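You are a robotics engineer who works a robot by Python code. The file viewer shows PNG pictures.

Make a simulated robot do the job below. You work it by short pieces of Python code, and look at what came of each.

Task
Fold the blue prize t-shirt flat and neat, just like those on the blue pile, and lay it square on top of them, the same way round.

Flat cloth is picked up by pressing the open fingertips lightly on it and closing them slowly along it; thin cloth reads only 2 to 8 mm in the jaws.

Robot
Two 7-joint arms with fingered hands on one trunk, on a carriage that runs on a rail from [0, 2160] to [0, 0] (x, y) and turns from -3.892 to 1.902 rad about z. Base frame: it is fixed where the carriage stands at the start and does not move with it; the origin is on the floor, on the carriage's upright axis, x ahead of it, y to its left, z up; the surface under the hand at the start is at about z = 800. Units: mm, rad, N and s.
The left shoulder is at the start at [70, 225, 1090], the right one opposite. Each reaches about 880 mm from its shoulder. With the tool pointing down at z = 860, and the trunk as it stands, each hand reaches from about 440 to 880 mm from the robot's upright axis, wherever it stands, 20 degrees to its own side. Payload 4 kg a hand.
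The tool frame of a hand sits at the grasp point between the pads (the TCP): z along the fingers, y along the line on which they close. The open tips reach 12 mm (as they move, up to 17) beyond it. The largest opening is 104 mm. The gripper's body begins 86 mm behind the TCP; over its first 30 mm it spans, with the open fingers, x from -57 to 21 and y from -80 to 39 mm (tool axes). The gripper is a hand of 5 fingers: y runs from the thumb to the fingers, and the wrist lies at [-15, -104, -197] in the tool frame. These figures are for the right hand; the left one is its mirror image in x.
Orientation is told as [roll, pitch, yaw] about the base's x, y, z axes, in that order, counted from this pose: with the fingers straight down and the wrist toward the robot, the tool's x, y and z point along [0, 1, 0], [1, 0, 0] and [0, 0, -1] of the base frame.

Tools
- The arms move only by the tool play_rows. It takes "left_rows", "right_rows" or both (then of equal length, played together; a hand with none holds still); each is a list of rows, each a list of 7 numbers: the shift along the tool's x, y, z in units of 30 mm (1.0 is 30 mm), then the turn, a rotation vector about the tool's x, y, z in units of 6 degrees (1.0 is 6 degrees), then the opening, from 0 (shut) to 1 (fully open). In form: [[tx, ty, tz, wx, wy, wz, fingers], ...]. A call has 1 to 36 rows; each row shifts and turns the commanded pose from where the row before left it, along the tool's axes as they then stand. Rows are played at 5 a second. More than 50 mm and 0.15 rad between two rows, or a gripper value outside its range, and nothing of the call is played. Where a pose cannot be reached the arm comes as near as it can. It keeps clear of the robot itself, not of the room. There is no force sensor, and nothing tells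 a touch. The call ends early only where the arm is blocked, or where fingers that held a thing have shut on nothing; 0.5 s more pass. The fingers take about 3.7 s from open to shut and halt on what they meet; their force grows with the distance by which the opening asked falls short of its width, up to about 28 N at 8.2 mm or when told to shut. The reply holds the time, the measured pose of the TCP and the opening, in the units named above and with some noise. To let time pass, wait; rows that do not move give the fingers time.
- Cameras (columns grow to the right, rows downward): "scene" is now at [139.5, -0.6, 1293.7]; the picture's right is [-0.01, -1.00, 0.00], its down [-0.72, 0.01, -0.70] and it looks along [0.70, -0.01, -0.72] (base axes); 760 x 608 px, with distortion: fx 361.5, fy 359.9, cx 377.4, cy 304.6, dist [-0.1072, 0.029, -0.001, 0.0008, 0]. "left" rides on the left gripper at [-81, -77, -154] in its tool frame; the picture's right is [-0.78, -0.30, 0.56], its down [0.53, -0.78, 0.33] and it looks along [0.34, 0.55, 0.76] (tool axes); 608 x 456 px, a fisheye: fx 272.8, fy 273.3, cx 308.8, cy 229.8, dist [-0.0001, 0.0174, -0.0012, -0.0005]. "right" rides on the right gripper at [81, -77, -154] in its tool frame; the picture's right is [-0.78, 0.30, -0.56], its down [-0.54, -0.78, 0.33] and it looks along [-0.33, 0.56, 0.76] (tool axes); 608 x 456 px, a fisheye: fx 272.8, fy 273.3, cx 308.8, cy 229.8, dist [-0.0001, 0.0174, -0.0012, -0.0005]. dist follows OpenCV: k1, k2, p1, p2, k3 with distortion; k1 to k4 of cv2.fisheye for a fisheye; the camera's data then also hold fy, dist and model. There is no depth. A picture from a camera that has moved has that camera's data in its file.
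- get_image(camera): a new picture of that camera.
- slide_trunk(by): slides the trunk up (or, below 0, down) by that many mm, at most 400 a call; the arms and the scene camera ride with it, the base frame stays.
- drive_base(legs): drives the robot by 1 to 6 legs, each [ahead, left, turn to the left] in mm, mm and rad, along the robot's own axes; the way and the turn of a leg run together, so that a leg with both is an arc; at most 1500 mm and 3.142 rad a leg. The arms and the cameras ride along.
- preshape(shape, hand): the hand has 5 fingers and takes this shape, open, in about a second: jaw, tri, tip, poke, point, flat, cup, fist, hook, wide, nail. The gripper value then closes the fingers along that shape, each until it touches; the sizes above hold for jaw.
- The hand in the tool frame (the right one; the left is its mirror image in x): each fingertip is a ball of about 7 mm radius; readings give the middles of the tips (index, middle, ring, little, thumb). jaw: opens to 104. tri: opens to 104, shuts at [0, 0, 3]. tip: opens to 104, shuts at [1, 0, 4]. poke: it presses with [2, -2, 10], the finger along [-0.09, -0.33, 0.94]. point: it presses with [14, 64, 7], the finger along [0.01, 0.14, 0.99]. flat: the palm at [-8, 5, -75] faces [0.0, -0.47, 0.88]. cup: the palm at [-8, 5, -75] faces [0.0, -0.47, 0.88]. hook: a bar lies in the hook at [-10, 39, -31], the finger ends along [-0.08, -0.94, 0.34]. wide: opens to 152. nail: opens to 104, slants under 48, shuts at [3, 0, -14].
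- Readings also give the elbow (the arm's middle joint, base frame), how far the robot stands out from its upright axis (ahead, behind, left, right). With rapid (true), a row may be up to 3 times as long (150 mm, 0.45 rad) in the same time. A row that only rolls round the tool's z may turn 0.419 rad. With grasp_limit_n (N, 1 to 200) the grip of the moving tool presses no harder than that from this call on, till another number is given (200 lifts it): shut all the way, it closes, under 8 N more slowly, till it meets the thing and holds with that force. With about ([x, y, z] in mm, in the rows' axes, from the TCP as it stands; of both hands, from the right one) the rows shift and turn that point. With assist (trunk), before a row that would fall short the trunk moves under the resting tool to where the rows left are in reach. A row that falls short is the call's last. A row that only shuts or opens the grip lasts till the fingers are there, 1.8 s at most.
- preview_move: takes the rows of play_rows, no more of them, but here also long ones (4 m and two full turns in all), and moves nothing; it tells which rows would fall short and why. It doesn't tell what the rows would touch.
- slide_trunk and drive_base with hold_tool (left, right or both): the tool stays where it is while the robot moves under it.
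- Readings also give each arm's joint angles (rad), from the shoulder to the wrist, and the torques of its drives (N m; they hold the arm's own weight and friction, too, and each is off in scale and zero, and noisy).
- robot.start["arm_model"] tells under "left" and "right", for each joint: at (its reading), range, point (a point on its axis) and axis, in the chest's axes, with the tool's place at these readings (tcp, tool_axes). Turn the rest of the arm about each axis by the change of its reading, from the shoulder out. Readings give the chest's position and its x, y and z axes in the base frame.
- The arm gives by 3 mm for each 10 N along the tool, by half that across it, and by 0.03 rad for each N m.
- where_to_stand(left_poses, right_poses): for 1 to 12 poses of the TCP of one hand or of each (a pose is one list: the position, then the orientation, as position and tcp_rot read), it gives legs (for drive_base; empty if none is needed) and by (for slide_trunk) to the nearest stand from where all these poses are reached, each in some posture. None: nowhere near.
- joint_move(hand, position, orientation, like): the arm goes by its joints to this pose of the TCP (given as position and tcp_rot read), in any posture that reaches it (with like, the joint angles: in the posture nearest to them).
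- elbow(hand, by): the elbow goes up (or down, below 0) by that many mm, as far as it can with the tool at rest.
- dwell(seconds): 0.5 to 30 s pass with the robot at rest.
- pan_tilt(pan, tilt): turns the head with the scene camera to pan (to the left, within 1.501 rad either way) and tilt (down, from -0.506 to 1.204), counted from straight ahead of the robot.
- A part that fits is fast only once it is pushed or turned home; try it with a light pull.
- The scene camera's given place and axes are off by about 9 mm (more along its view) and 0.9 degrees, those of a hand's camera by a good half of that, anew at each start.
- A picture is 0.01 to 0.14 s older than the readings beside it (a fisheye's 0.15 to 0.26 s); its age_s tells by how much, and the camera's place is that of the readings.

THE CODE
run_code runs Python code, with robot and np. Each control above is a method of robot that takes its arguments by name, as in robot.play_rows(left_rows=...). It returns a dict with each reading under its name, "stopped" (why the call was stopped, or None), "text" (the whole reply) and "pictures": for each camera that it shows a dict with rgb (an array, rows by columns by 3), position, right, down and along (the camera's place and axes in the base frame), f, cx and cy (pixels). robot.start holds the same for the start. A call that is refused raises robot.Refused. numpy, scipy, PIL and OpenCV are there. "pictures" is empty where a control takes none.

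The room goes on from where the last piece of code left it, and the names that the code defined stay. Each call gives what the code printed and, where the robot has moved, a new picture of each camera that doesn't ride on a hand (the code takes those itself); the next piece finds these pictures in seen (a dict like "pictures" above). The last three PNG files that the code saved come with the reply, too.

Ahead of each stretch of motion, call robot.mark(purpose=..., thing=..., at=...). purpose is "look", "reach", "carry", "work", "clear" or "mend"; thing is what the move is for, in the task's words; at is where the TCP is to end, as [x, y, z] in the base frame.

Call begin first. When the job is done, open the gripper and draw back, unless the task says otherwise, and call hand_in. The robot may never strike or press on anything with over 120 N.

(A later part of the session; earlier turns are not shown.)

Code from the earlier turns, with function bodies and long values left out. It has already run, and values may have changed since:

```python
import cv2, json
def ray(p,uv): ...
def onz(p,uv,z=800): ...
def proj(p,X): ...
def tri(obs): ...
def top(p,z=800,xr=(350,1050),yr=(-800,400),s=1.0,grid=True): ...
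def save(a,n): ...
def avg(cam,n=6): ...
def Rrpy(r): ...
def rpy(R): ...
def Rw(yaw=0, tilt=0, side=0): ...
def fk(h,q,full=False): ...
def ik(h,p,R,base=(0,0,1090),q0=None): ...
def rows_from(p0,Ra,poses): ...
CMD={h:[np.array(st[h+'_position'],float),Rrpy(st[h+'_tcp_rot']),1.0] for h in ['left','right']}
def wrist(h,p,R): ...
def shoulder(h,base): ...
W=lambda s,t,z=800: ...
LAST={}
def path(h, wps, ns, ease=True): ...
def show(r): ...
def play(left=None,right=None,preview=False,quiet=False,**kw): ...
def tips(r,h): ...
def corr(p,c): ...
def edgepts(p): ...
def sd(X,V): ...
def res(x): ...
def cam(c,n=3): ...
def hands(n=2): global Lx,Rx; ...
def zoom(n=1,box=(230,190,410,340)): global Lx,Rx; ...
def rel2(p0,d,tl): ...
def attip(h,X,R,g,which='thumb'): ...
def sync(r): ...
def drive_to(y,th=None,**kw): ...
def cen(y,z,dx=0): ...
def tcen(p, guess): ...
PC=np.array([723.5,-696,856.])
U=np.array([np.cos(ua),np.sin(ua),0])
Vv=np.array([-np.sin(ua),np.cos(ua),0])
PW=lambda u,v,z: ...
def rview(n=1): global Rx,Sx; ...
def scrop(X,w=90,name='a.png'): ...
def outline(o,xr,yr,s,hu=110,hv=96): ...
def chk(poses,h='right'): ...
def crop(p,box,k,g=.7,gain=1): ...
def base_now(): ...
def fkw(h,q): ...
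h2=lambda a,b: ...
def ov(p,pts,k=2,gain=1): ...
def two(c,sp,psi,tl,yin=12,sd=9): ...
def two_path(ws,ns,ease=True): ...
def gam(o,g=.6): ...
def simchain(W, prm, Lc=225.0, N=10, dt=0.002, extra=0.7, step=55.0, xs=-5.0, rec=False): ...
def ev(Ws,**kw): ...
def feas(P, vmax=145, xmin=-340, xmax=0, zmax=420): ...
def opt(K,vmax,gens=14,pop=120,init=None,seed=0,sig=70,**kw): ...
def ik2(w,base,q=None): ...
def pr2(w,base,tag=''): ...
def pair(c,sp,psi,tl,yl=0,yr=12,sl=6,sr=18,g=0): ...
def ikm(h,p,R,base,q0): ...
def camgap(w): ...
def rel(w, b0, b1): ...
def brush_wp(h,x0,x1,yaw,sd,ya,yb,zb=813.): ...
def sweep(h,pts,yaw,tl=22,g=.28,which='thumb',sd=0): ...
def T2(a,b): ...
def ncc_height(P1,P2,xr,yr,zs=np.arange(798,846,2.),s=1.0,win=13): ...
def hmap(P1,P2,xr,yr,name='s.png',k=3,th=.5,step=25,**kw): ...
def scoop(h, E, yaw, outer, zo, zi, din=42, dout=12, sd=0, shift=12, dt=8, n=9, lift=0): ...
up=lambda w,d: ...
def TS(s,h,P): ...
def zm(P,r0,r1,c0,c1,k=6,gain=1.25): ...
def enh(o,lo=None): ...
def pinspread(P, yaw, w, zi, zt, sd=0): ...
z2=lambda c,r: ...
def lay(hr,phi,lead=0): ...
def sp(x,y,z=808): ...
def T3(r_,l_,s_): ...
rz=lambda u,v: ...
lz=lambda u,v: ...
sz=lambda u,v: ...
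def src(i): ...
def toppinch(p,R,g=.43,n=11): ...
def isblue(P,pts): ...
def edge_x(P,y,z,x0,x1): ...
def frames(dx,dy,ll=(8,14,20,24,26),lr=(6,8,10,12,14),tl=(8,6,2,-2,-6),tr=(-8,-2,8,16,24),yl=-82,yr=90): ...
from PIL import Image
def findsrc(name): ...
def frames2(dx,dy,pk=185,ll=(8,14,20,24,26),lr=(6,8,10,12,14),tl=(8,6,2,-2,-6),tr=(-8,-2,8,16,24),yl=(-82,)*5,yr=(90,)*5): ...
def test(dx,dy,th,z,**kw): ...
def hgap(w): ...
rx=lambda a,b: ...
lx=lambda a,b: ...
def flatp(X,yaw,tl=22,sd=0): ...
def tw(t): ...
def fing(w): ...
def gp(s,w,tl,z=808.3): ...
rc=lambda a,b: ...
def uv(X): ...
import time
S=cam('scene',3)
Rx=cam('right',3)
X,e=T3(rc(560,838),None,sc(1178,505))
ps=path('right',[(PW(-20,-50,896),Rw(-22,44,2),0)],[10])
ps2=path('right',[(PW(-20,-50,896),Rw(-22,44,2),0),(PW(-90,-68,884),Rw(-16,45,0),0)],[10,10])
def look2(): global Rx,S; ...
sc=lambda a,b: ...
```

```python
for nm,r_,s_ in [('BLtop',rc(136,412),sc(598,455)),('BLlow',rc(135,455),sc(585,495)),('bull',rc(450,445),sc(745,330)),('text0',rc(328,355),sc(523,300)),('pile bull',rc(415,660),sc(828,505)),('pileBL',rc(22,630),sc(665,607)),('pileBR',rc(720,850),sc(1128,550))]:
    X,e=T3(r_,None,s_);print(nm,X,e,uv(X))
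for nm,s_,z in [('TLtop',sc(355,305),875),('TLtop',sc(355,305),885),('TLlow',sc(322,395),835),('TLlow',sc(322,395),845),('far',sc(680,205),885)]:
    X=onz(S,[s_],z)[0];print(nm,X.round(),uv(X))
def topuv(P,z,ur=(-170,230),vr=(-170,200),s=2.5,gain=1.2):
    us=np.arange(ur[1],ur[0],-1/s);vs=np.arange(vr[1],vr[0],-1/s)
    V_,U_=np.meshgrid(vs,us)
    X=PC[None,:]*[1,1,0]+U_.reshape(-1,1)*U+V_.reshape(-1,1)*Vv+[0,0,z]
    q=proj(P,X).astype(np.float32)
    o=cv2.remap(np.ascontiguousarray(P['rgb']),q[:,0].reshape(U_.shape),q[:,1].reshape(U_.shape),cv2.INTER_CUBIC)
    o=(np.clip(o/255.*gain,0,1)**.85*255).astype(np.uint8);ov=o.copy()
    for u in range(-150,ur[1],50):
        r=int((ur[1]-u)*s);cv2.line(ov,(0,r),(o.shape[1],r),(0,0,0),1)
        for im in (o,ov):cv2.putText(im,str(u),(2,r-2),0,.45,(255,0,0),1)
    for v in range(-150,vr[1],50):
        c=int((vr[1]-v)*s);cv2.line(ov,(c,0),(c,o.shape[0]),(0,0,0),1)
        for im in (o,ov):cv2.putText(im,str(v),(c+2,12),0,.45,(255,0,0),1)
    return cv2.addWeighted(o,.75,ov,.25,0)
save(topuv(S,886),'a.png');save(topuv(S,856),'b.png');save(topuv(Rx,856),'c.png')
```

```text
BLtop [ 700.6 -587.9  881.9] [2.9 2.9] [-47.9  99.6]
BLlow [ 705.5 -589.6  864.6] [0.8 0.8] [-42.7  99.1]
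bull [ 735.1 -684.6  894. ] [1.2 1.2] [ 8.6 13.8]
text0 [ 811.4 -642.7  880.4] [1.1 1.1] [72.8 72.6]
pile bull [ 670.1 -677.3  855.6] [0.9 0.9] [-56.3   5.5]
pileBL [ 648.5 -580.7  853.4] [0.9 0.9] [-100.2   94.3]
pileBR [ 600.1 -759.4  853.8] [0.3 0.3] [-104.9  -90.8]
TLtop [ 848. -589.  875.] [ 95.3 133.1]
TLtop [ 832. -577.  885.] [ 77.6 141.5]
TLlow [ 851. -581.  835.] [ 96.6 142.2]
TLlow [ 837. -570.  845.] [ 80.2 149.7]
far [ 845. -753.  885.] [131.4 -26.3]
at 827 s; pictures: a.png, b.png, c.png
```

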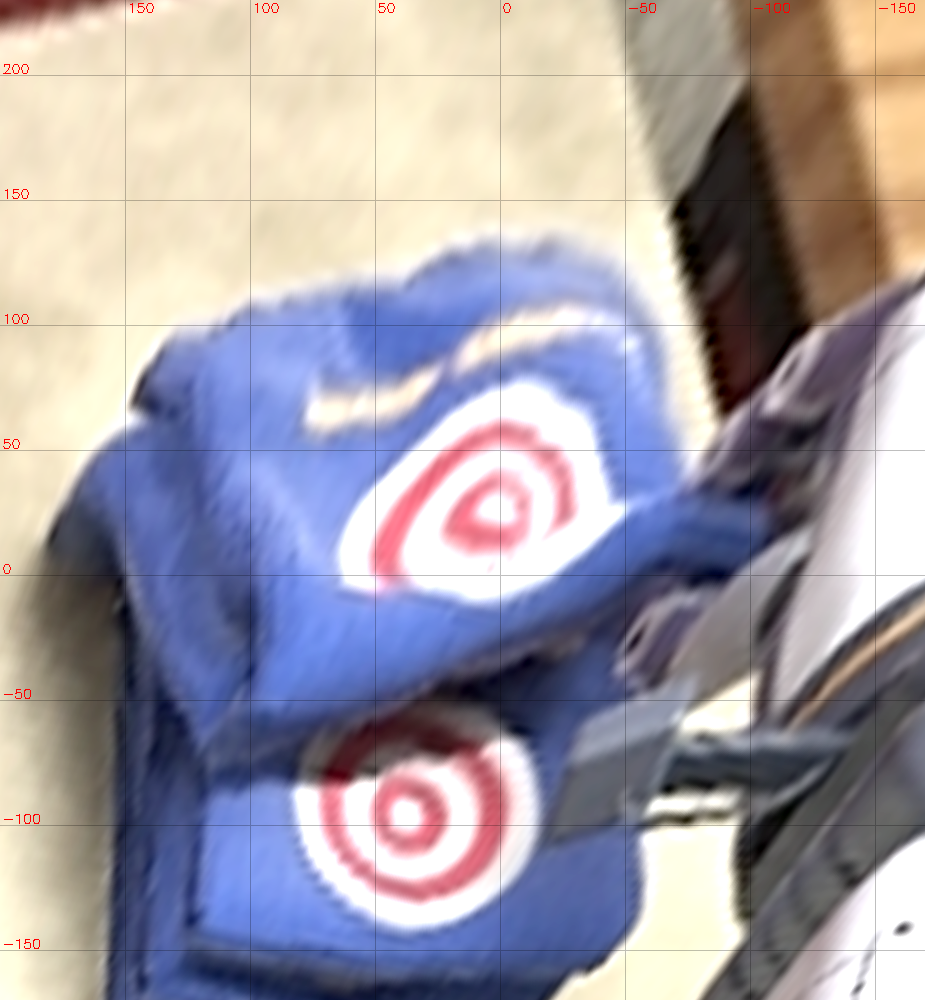

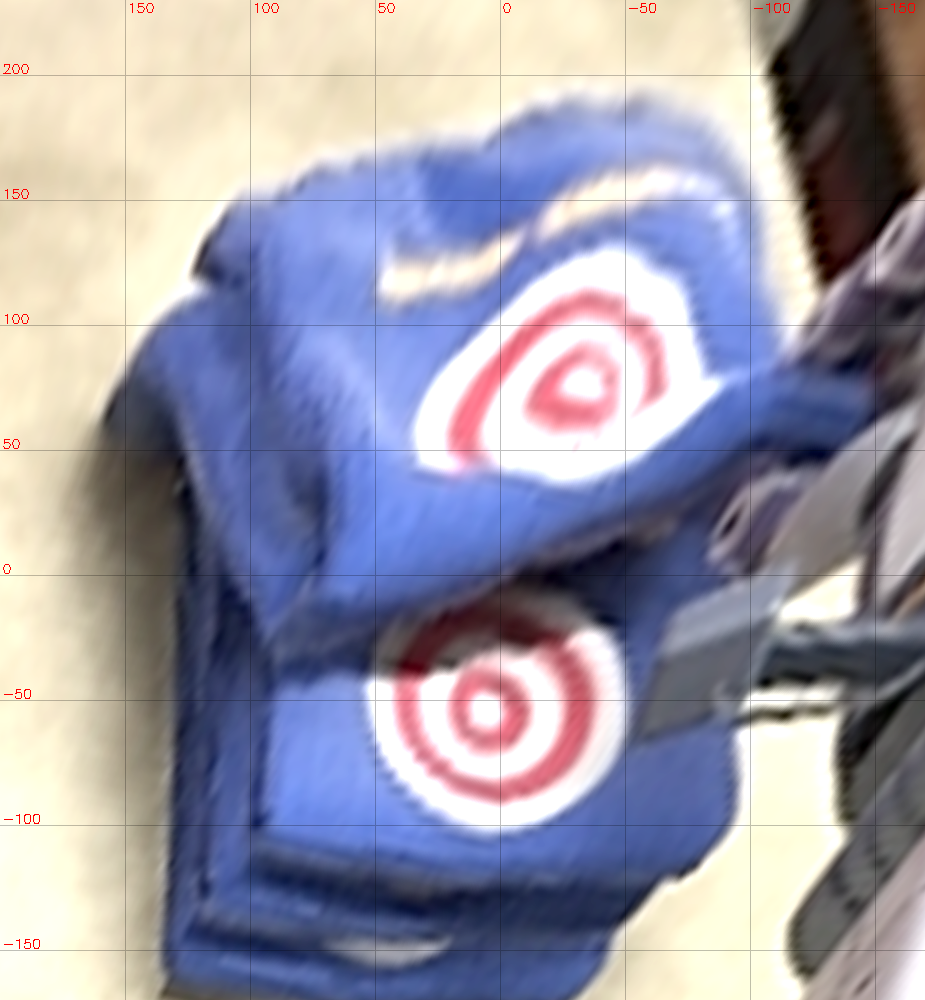

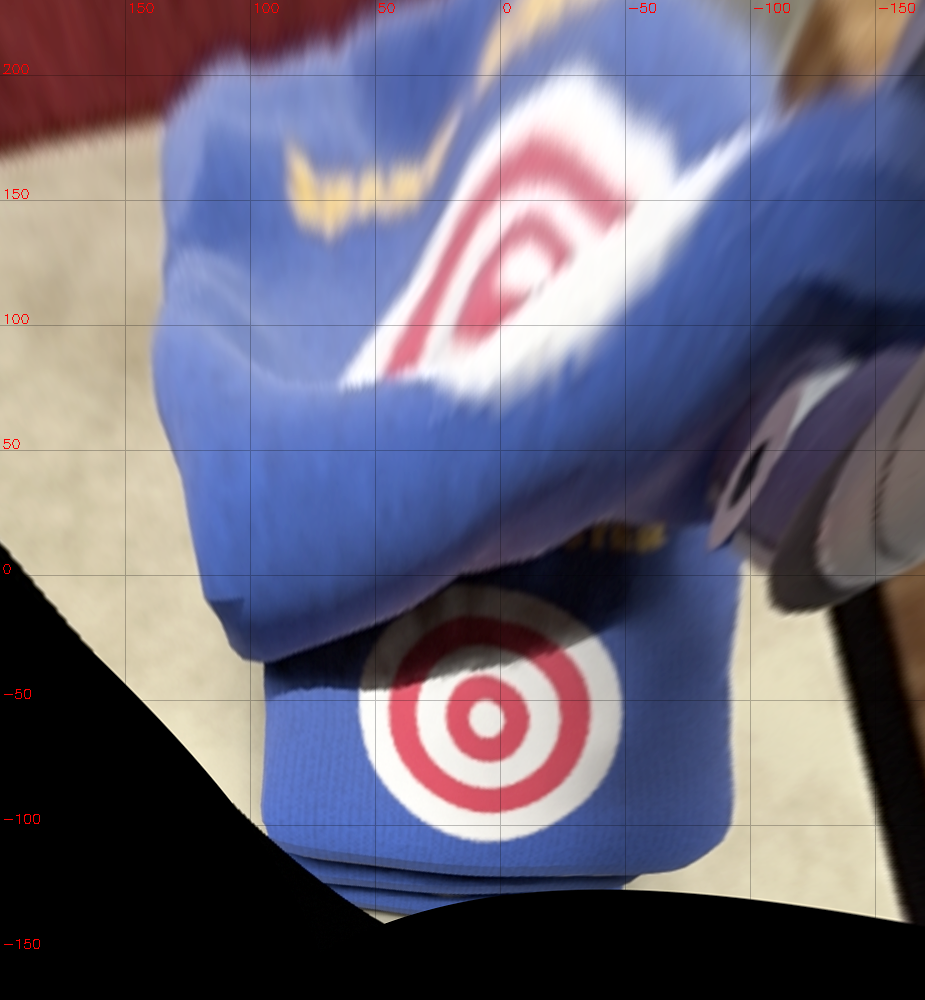

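```python
ps=path('right',[(PW(-64,-60,889),Rw(-18,45,1),0)],[7])
r=play(right=ps,preview=True)
if 'every row is in reach' in r['text']:
    robot.mark(purpose='carry',thing='folded blue t-shirt onto the blue pile',at=[float(v) for v in PW(-64,-60,889)])
    play(right=ps)
    time.sleep(.5);look2();save(topuv(S,880),'a.png')
```

```text
right_rows 7 max mm 7.7 max rad 0.01
every row is in reach
left [431.  316.6 949.5] err [ 0.1 -0.1  0. ] rot [0.002 0.    0.001] open 52.2 q [1.548, 0.806, -1.573, 2.251, 0.661, -1.262, 1.333]
right [ 646.4 -738.9  888.8] err [-0.7  0.2 -0.2] rot [-0.    -0.004 -0.001] open 11.9 q [-0.688, 0.986, 1.105, 0.876, -0.773, 0.396, 1.782]
t 828.8 stopped None chest [0.1, 4.0, 1118.5] [1.2, 1.9, 0.462]
at 829 s; pictures: scene, b.png, c.png, a.png
```

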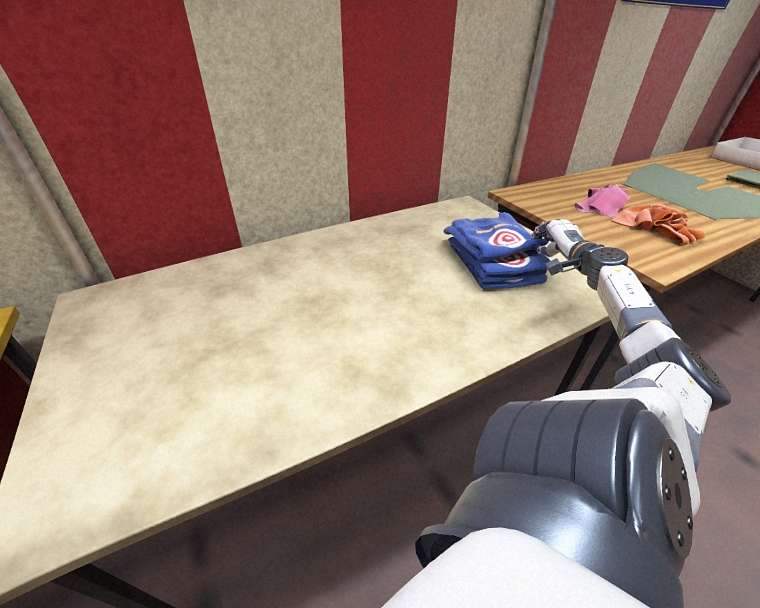

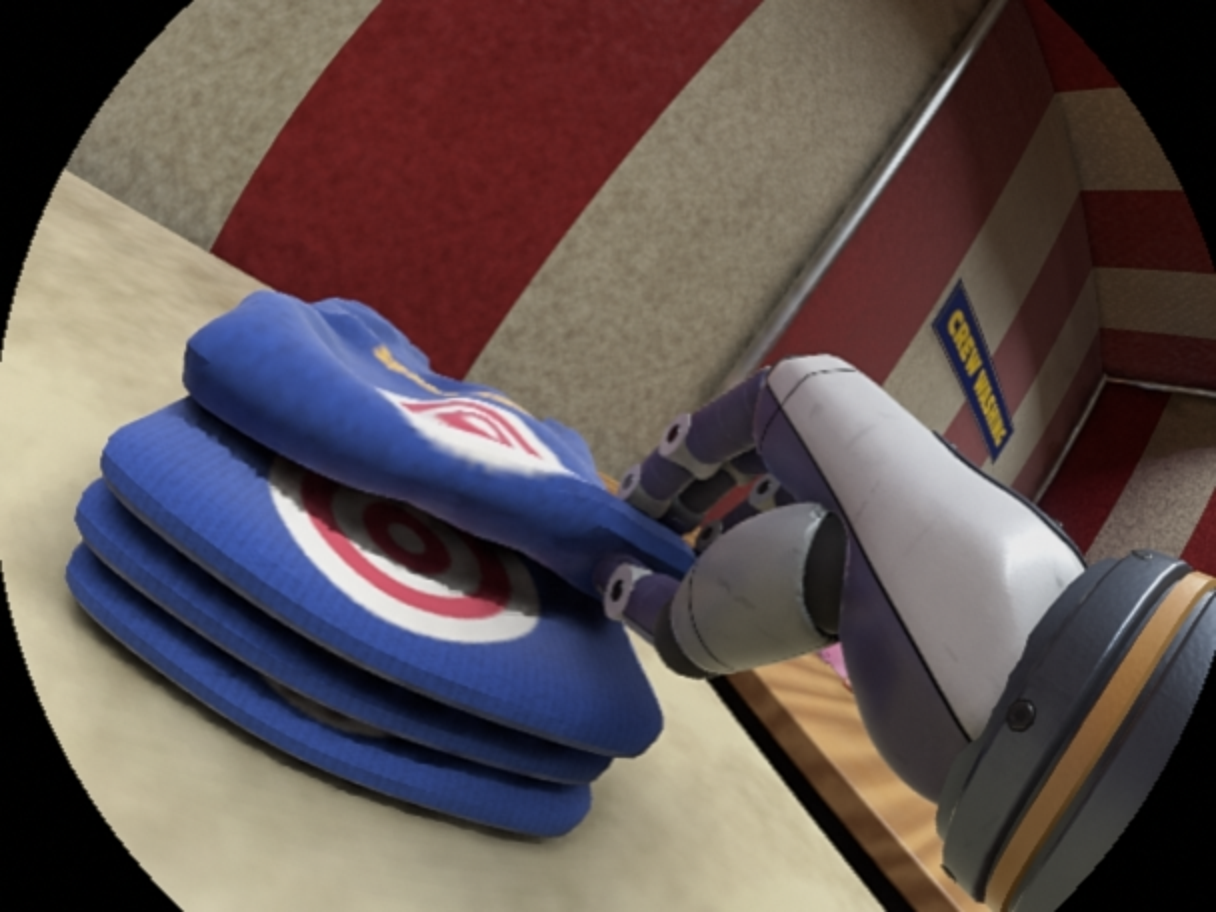

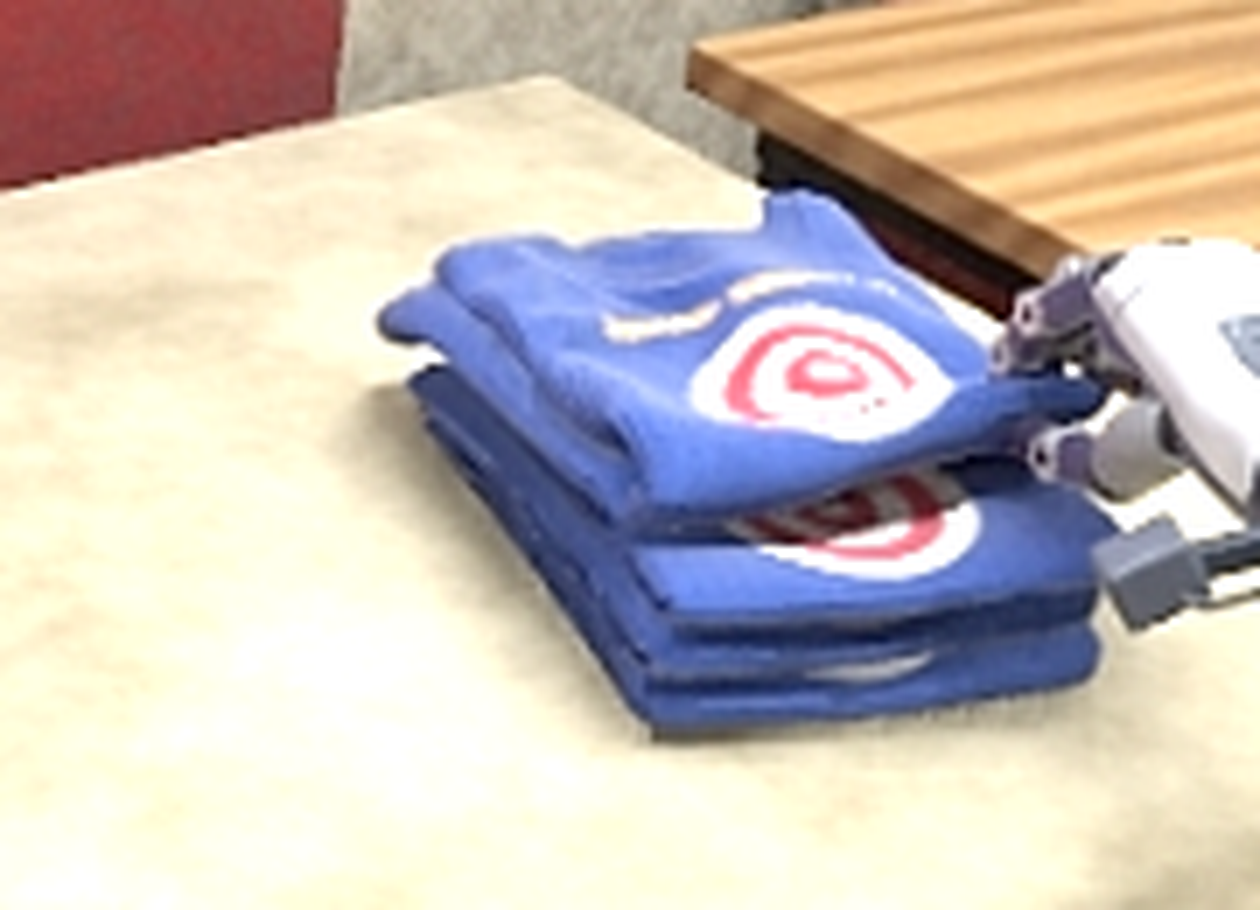

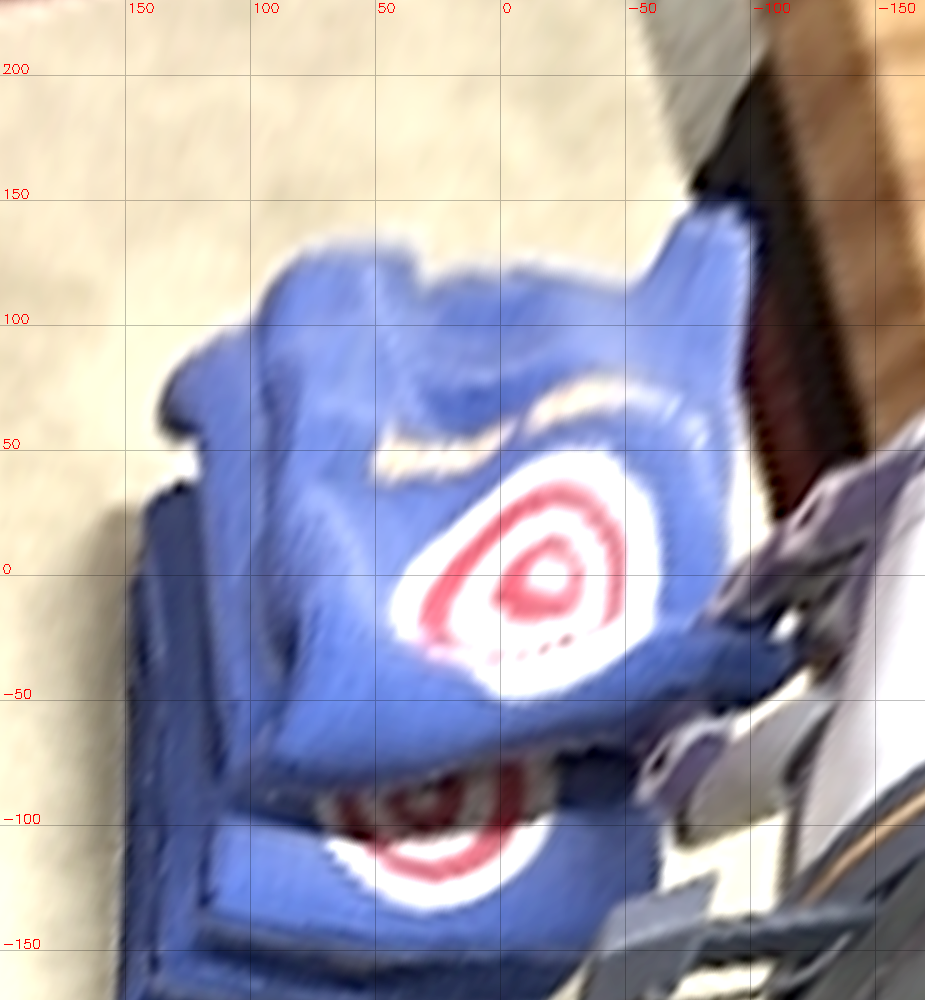

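```python
for nm,r_,s_ in [('BLtop',rc(188,345),sc(640,490)),('BLlow',rc(187,388),sc(620,528)),('bull',rc(482,422),sc(830,368)),('text0',rc(377,352),sc(605,328)),('TRtip',rc(553,420),sc(785,190)),('TLneck',rc(345,298),sc(500,235)),('pileBL',rc(105,455),sc(665,607)),('pileBR',rc(662,725),sc(1128,550))]:
    X,e=T3(r_,None,s_);print(nm,X,e,uv(X))
for nm,s_,z in [('TLlow',sc(378,320),862),('TLlow',sc(378,320),870),('TLtop',sc(438,265),885),('pileTL',sc(410,380),853)]:
    X=onz(S,[s_],z)[0];print(nm,X.round(),uv(X))
```

```text
BLtop [ 679.5 -588.9  879.5] [2.3 2.3] [-68.1  93.6]
BLlow [ 688.1 -591.8  860.8] [0. 0.] [-59.1  92.9]
bull [ 697.7 -691.9  895.2] [0.7 0.7] [-26.   -2.1]
text0 [ 780.4 -658.2  879.8] [0.7 0.7] [46.3 50.2]
TRtip [ 827.7 -790.6  888.2] [4.2 4.2] [123.6 -67.2]
TLneck [ 827.8 -637.5  894. ] [9.1 9.1] [87.5 81.5]
pileBL [ 649.6 -581.6  852. ] [1.2 1.2] [-98.9  93.6]
pileBR [ 583.  -730.2  872.8] [1. 1.] [-128.4  -66.5]
TLlow [ 853. -606.  862.] [104.2 118.1]
TLlow [ 841. -596.  870.] [ 90.2 124.9]
TLtop [ 845. -627.  885.] [102.   96.2]
pileTL [ 820. -599.  853.] [ 70.3 117.5]
at 829 s; pictures: none, as the robot has not moved
```

```python
ps=path('right',[(PW(-94,-67,881),Rw(-11,45,0),0)],[7])
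r=play(right=ps,preview=True)
if 'every row is in reach' in r['text']:
    robot.mark(purpose='carry',thing='folded blue t-shirt onto the blue pile',at=[float(v) for v in PW(-94,-67,881)])
    r=play(right=ps)
    time.sleep(.5);look2();save(topuv(S,880),'a.png');print(tips(r,'right').round(),r['right_elbow'])
```

```text
right_rows 7 max mm 5.4 max rad 0.019
every row is in reach
left [431.  316.7 949.4] err [ 0.1  0.  -0.1] rot [0.001 0.002 0.001] open 52.2 q [1.546, 0.806, -1.573, 2.251, 0.66, -1.26, 1.333]
right [ 615.8 -738.4  880.9] err [-0.5  0.4 -0.1] rot [ 0.001 -0.002  0.001] open 11.9 q [-0.677, 0.948, 1.206, 0.817, -0.801, 0.618, 1.693]
t 831.1 stopped None chest [0.1, 4.2, 1119.0] [1.2, 1.9, 0.462]
[[ 629. -735.  888.]
 [ 626. -752.  888.]
 [ 616. -768.  886.]
 [ 607. -779.  896.]
 [ 614. -736.  878.]] [194.0, -472.0, 972.0]
at 832 s; pictures: scene, b.png, c.png, a.png
```

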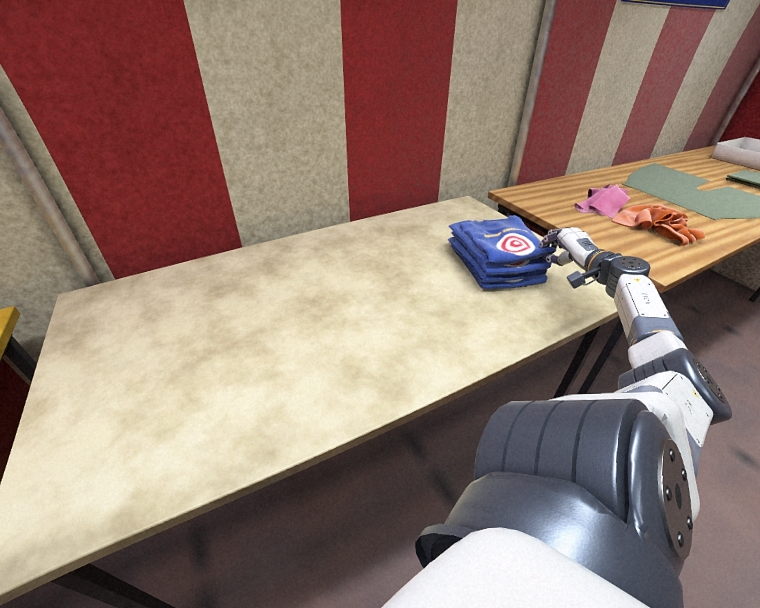

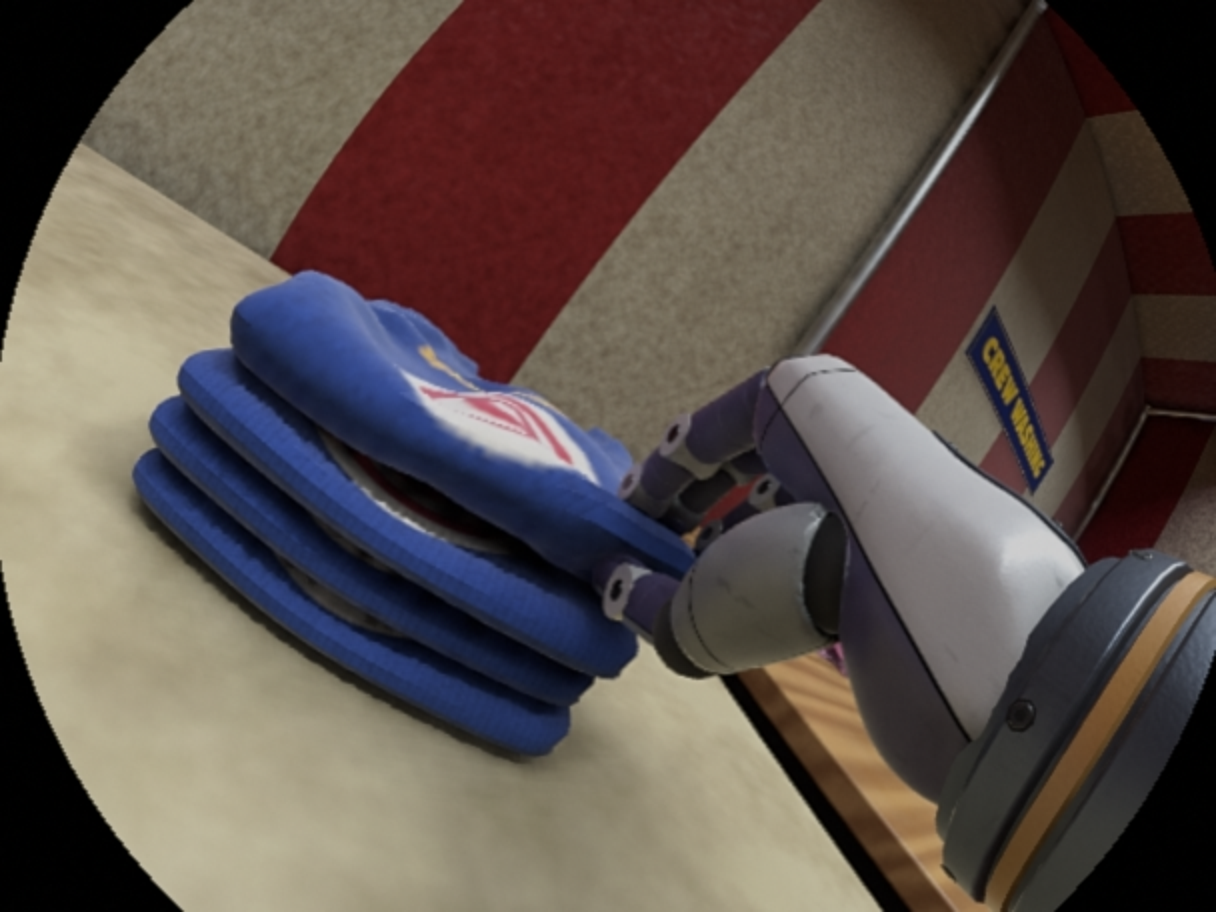

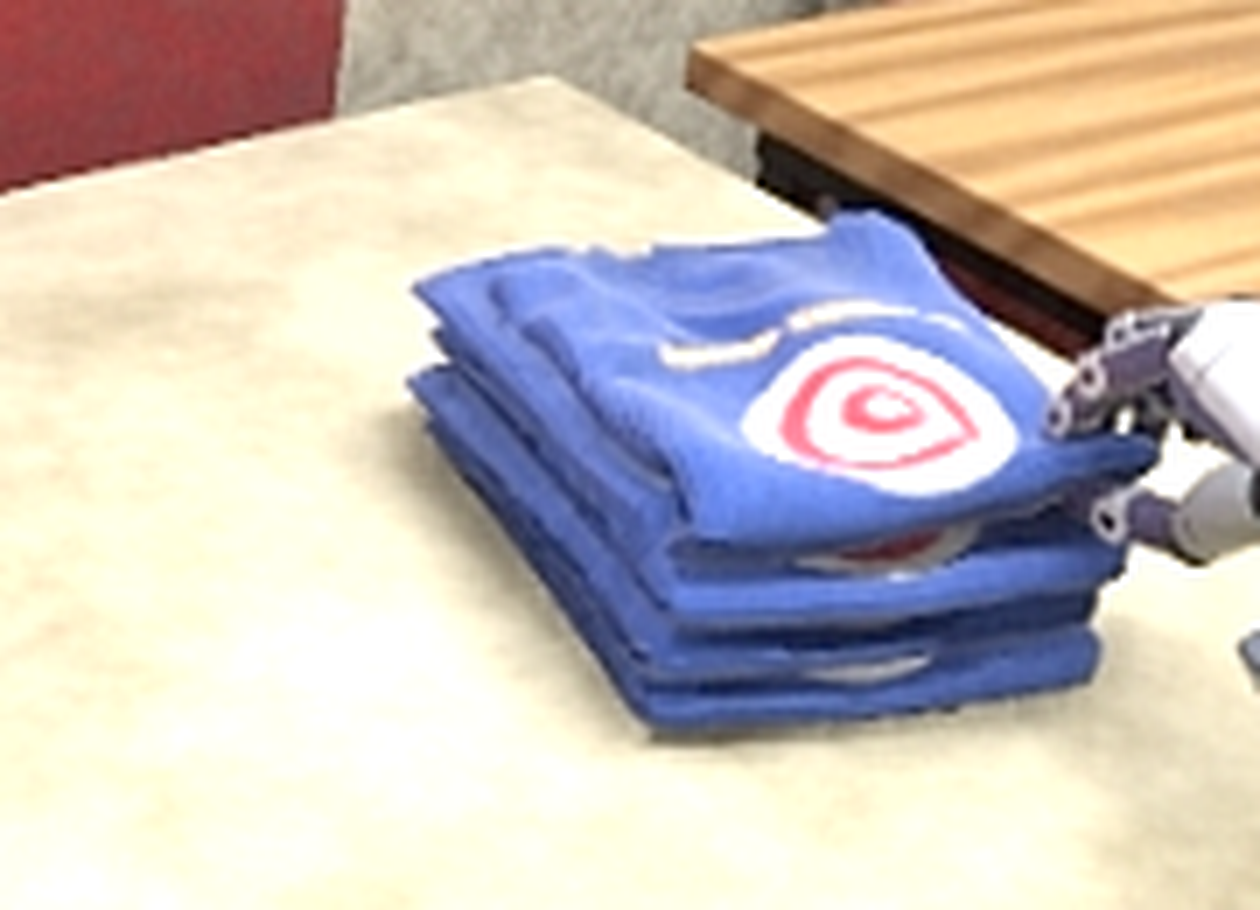

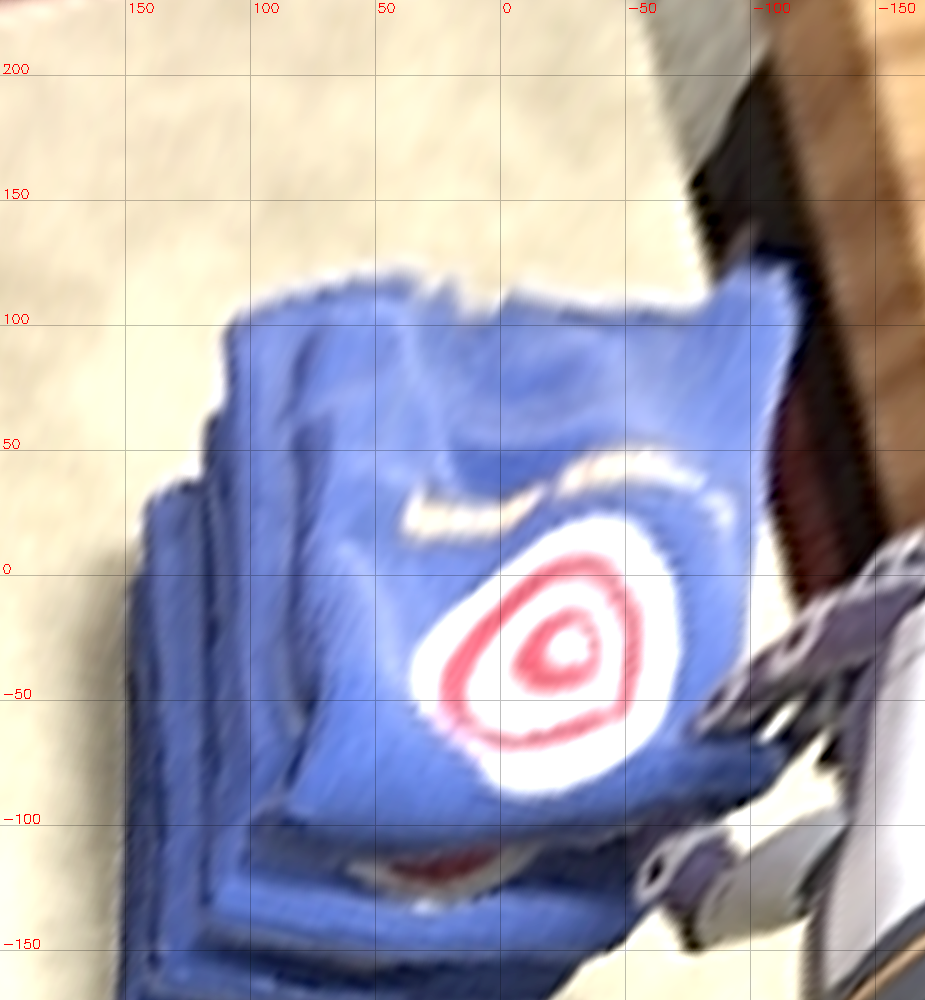

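```python
for nm,r_,s_ in [('BLtop',rc(236,310),sc(690,535)),('BLlow',rc(233,348),sc(668,555)),('bull',rc(510,412),sc(888,403)),('text0',rc(421,349),sc(660,352)),('TRtip',rc(595,428),sc(855,210)),('pileBL',rc(181,378),sc(665,607)),('pileBR',rc(636,650),sc(1128,555))]:
    X,e=T3(r_,None,s_);print(nm,X,e,uv(X))
for nm,s_,z in [('TLtop',sc(413,290),875),('TLtop',sc(413,290),885),('pileTL',sc(432,335),856),('BRtip',sc(1158,450),890)]:
    X=onz(S,[s_],z)[0];print(nm,X.round(),uv(X))
```

```text
BLtop [ 653.4 -589.4  878.2] [0.6 0.6] [-93.4  87. ]
BLlow [ 663.9 -592.4  862.9] [0.8 0.8] [-82.4  86.5]
bull [ 671.7 -695.8  893.3] [0.8 0.8] [-50.4 -12.1]
text0 [ 754.8 -663.2  880.6] [1.2 1.2] [22.6 39.3]
TRtip [ 793.3 -794.4  892.6] [5.4 5.4] [ 91.1 -79.1]
pileBL [ 650.8 -582.7  850.4] [2. 2.] [-97.5  92.9]
pileBR [ 591.9 -748.2  861.2] [1.4 1.4] [-115.5  -81.9]
TLtop [ 848. -618.  875.] [103.  105.2]
TLtop [ 833. -605.  885.] [ 85.1 114.2]
pileTL [ 842. -626.  856.] [98.7 96.3]
BRtip [ 607. -768.  890.] [-95.9 -97.3]
at 832 s; pictures: none, as the robot has not moved
```

```python
p0,R0_,_=CMD['right']
w1=(p0+R0_[:,1]*19,R0_,.45)
w2=(w1[0]-U*55+[0,0,-2],R0_,.55)
w3=(PW(-160,-60,950),Rw(-20,30,0),.55)
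w4=(PW(-70,-45,1000),Rw(-30,12,0),.55)
ps=path('right',[w1,w2,w3,w4],[7,6,5,6])
r=play(right=ps,preview=True)
for p,R,g in ps[::2]:
    w=7.5+52*g
    th=p+R@[0,-w,2];fi=p+R@[6,w,3]
    print(uv(p),p[2].round(),'thumb',uv(th),th[2].round(),'fing',uv(fi),fi[2].round())
```

```text
right_rows 24 max mm 23.6 max rad 0.065
every row is in reach
[-91.4 -66.9] 882.0 thumb [-96.4 -67.1] 875.0 fing [-83.2 -60.5] 887.0
[-84.4 -66.5] 888.0 thumb [-93.9 -67. ] 876.0 fing [-71.6 -59.9] 897.0
[-81.2 -66.4] 892.0 thumb [-95.8 -67.1] 875.0 fing [-63.3 -59.5] 906.0
[-80.6 -66.4] 894.0 thumb [-100.2  -67.3] 872.0 fing [-57.7 -59.3] 913.0
[-90.1 -66.7] 894.0 thumb [-111.6  -67.7] 870.0 fing [-65.3 -59.5] 915.0
[-115.   -67.1] 893.0 thumb [-137.8  -68.2] 867.0 fing [-88.9 -59.9] 915.0
[-136.   -66.3] 892.0 thumb [-160.2  -67.4] 866.0 fing [-108.6  -59.1] 916.0
[-149.9  -63.2] 911.0 thumb [-176.9  -62.5] 887.0 fing [-119.6  -58. ] 931.0
[-159.3  -60.2] 942.0 thumb [-188.7  -57.6] 922.0 fing [-126.7  -57.2] 959.0
[-153.5  -58.6] 964.0 thumb [-184.8  -53.7] 946.0 fing [-119.1  -57.9] 977.0
[-124.  -53.] 982.0 thumb [-156.7  -45.8] 969.0 fing [-88.5 -54.7] 991.0
[-82.1 -46.6] 997.0 thumb [-115.5  -37.3] 986.0 fing [-46.  -50.4] 1002.0
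at 832 s; pictures: scene
```

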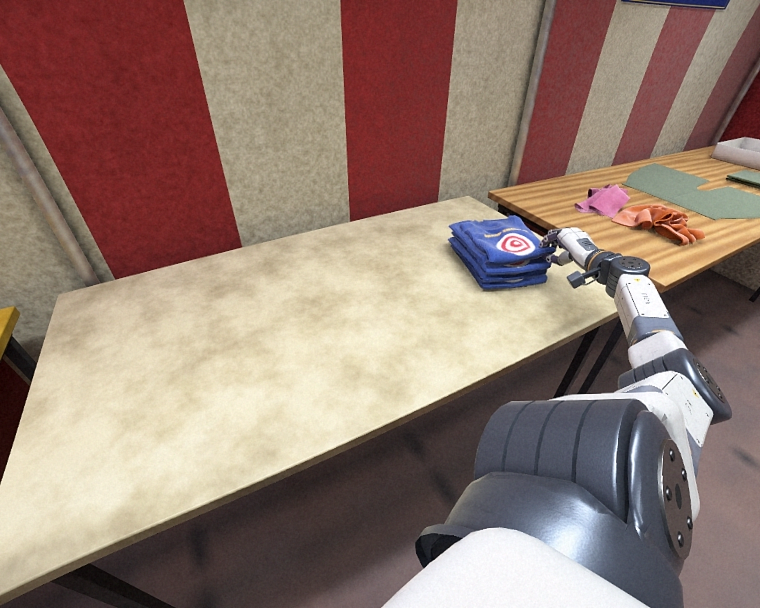

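```python
ps=path('right',[w1,w2],[7,7])
robot.mark(purpose='clear',thing='folded blue t-shirt on the blue pile',at=[float(v) for v in w2[0]])
r=play(right=ps)
time.sleep(.6);look2();save(topuv(S,880),'a.png');print(tips(r,'right').round(),r['right_elbow'])
```

```text
left [430.8 316.7 949.6] err [-0.1  0.   0.1] rot [0.002 0.    0.001] open 52.2 q [1.546, 0.806, -1.573, 2.251, 0.66, -1.26, 1.333]
right [ 574.9 -727.9  893.1] err [-1.2  0.5  0.7] rot [ 0.001 -0.002  0.001] open 56.0 q [-0.84, 0.827, 1.29, 1.03, -0.801, 0.574, 1.78]
t 835.9 stopped None chest [0.0, 4.1, 1118.9] [1.2, 1.9, 0.462]
[[ 603. -727.  915.]
 [ 600. -744.  916.]
 [ 594. -760.  919.]
 [ 585. -774.  928.]
 [ 552. -724.  866.]] [140.0, -472.0, 971.0]
at 836 s; pictures: scene, b.png, c.png, a.png
```

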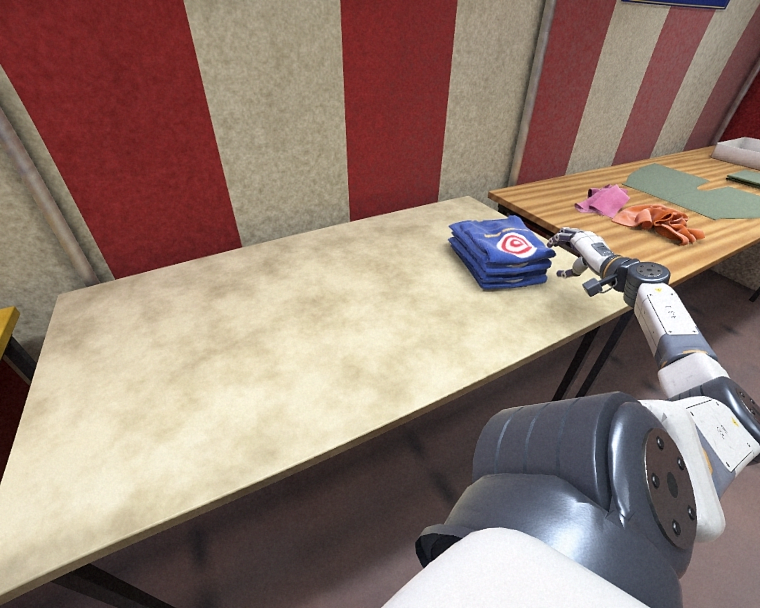

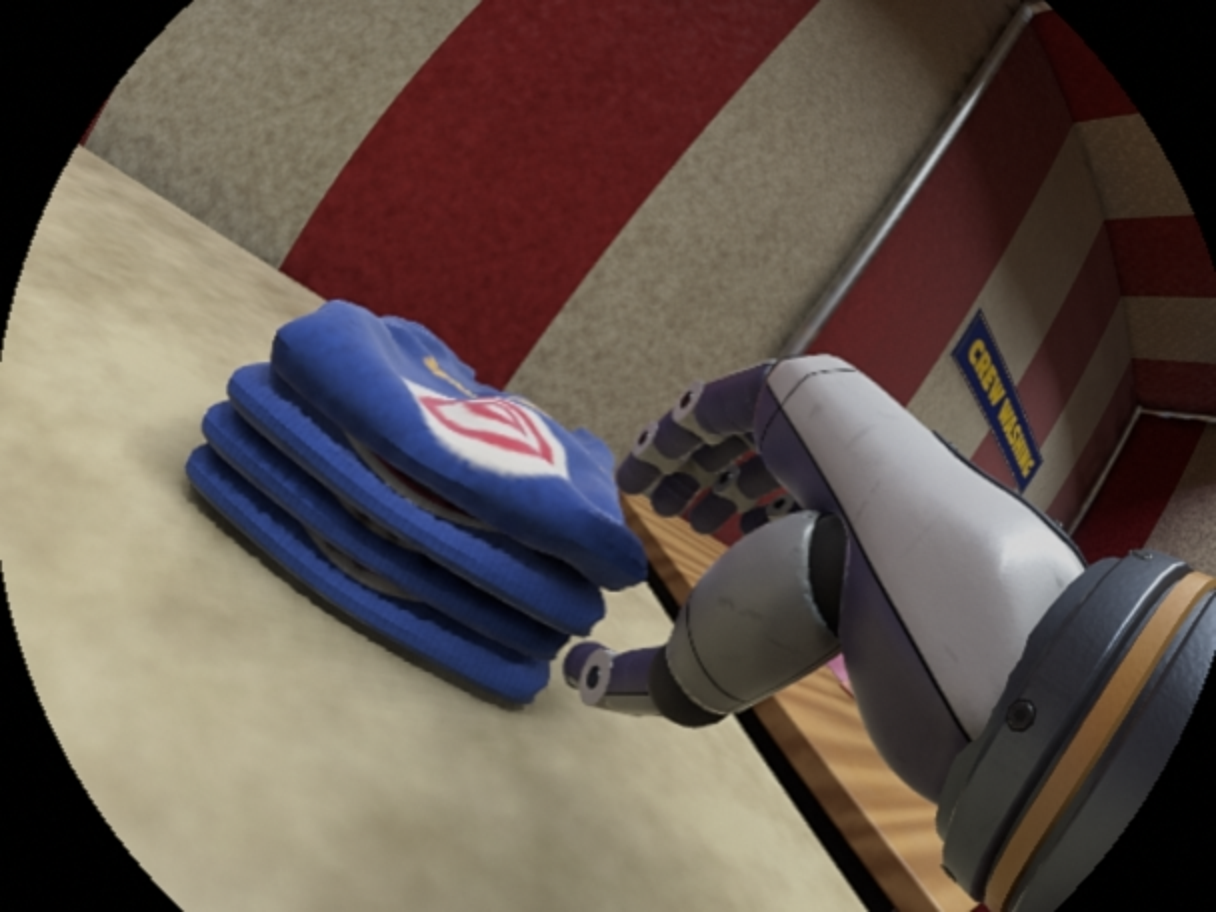

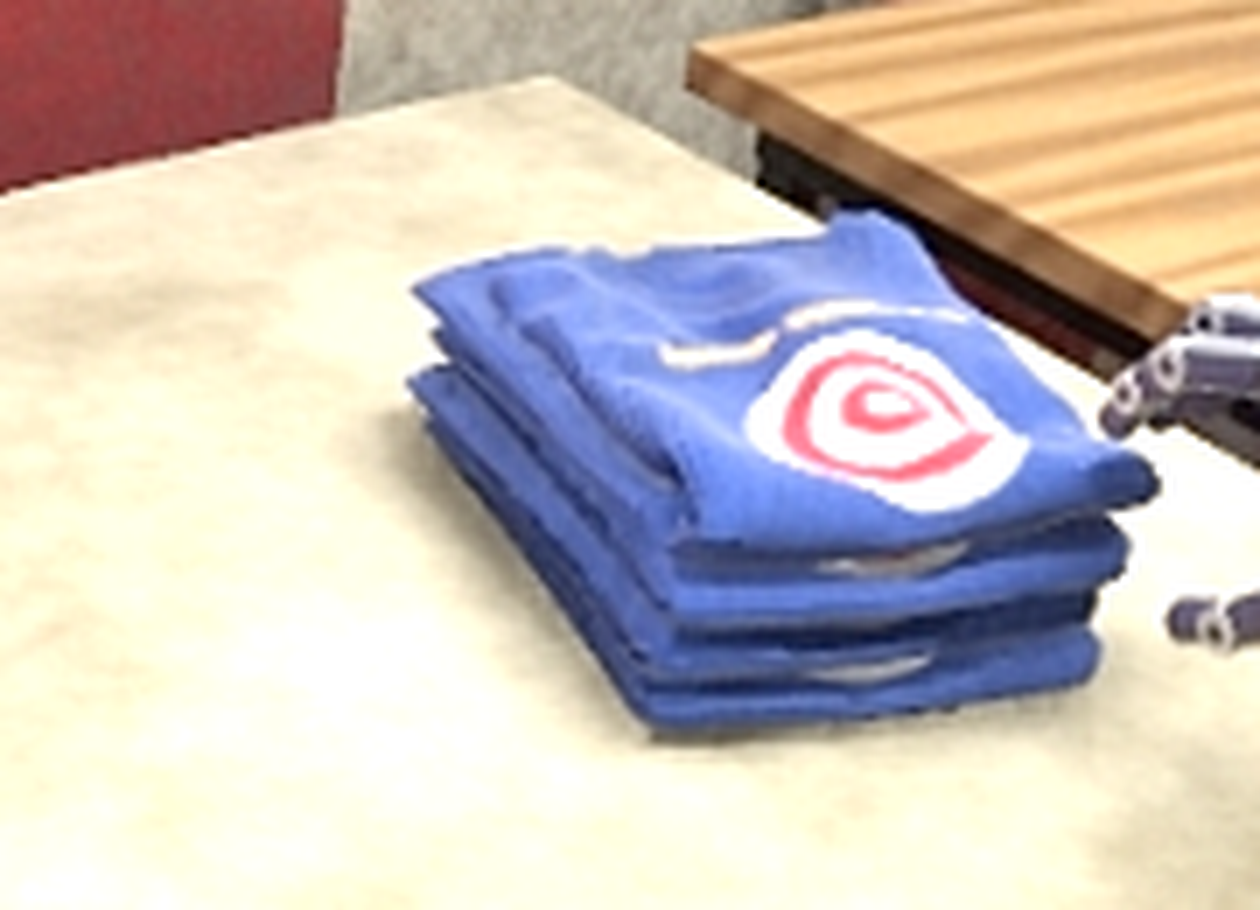

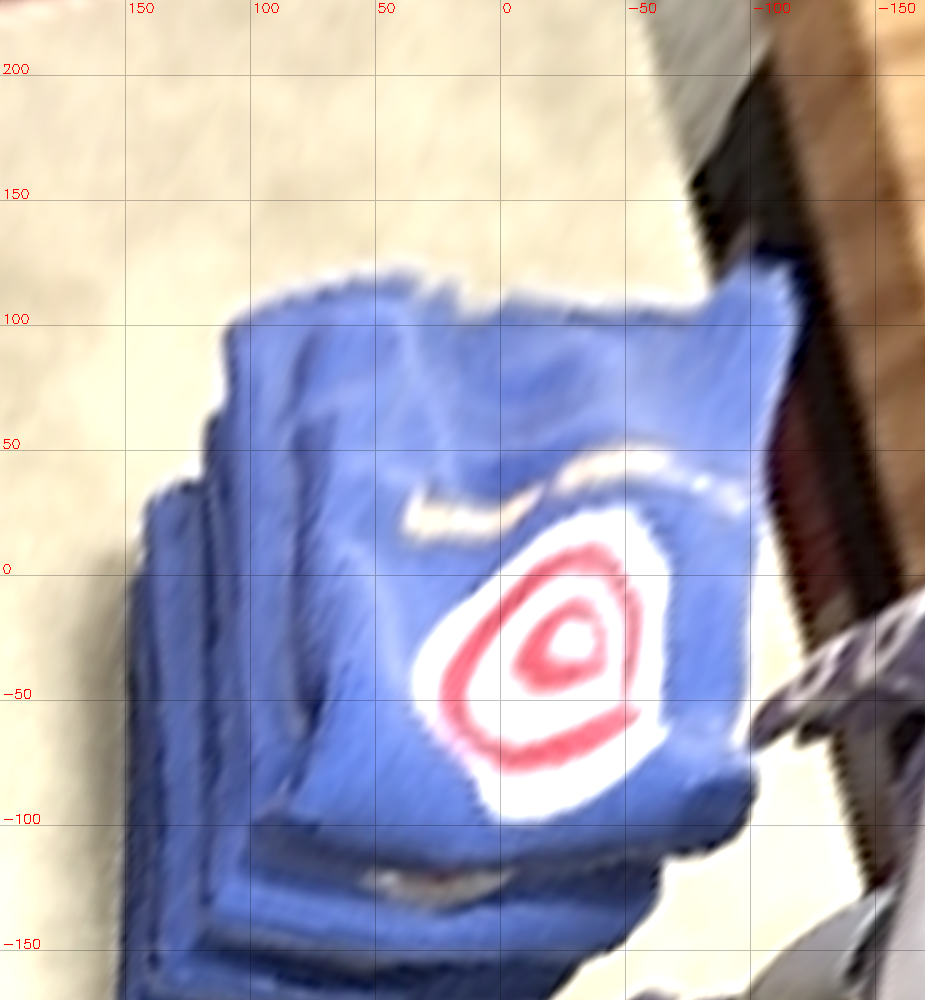

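```python
w3=(PW(-148,-68,945),Rw(-24,32,0),.55)
w4=(PW(-95,-68,985),Rw(-45,8,0),.55)
ps=path('right',[w3,w4],[5,7])
r=play(right=ps,preview=True)
if 'every row is in reach' in r['text']:
    robot.mark(purpose='look',thing='folded blue t-shirt on the blue pile',at=[float(v) for v in w4[0]])
    r=play(right=ps)
    time.sleep(.6);look2();save(topuv(Rx,880,gain=1.5),'a.png');print(tips(r,'right').round(),r['right_elbow'])
```

```text
right_rows 12 max mm 13.3 max rad 0.091
right hand would fall short: row 12 (row 12: joint 5, 7 at its end (1 is at the shoulder); short by 8.0 mm and 0.052 rad; another posture of the arm reaches the last pose; with assist the robot looks for a place from which the rows are in reach)
at 836 s; pictures: scene
```

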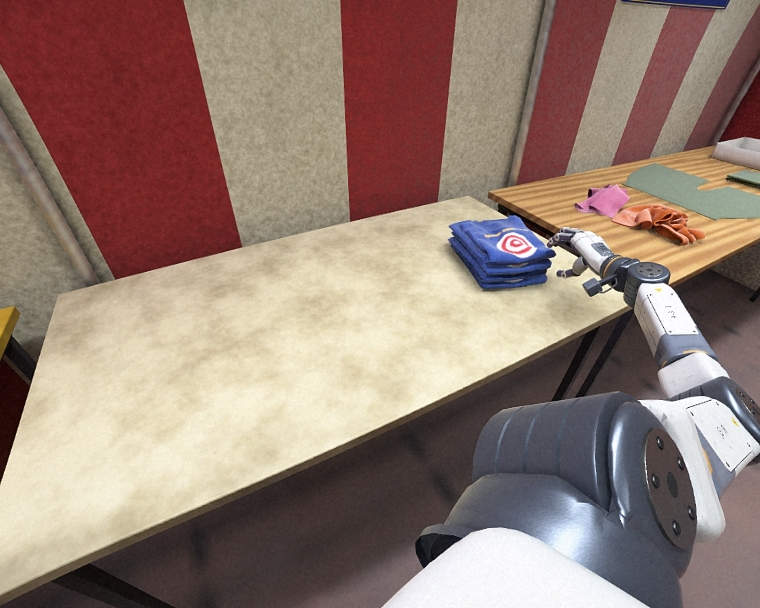

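```python
for yw,tl,z in [(-38,18,985),(-30,15,985),(-25,10,985),(-35,14,975)]:
    w4=(PW(-95,-68,z),Rw(yw,tl,0),.55)
    ps=path('right',[w3,w4],[5,7]);print(yw,tl,z)
    r=play(right=ps,preview=True)
print([ (j['range']) for j in robot.start['arm_model']['right']['joints']] if 'joints' in robot.start['arm_model']['right'] else robot.start['arm_model']['right'].keys())
```

```text
-38 18 985
right_rows 12 max mm 13.3 max rad 0.073
every row is in reach
-30 15 985
right_rows 12 max mm 13.3 max rad 0.073
every row is in reach
-25 10 985
right_rows 12 max mm 13.3 max rad 0.073
every row is in reach
-35 14 975
right_rows 12 max mm 13.6 max rad 0.073
every row is in reach
dict_keys(['at', 'range', 'point', 'axis', 'slides', 'tcp', 'tool_axes'])
at 836 s; pictures: scene
```

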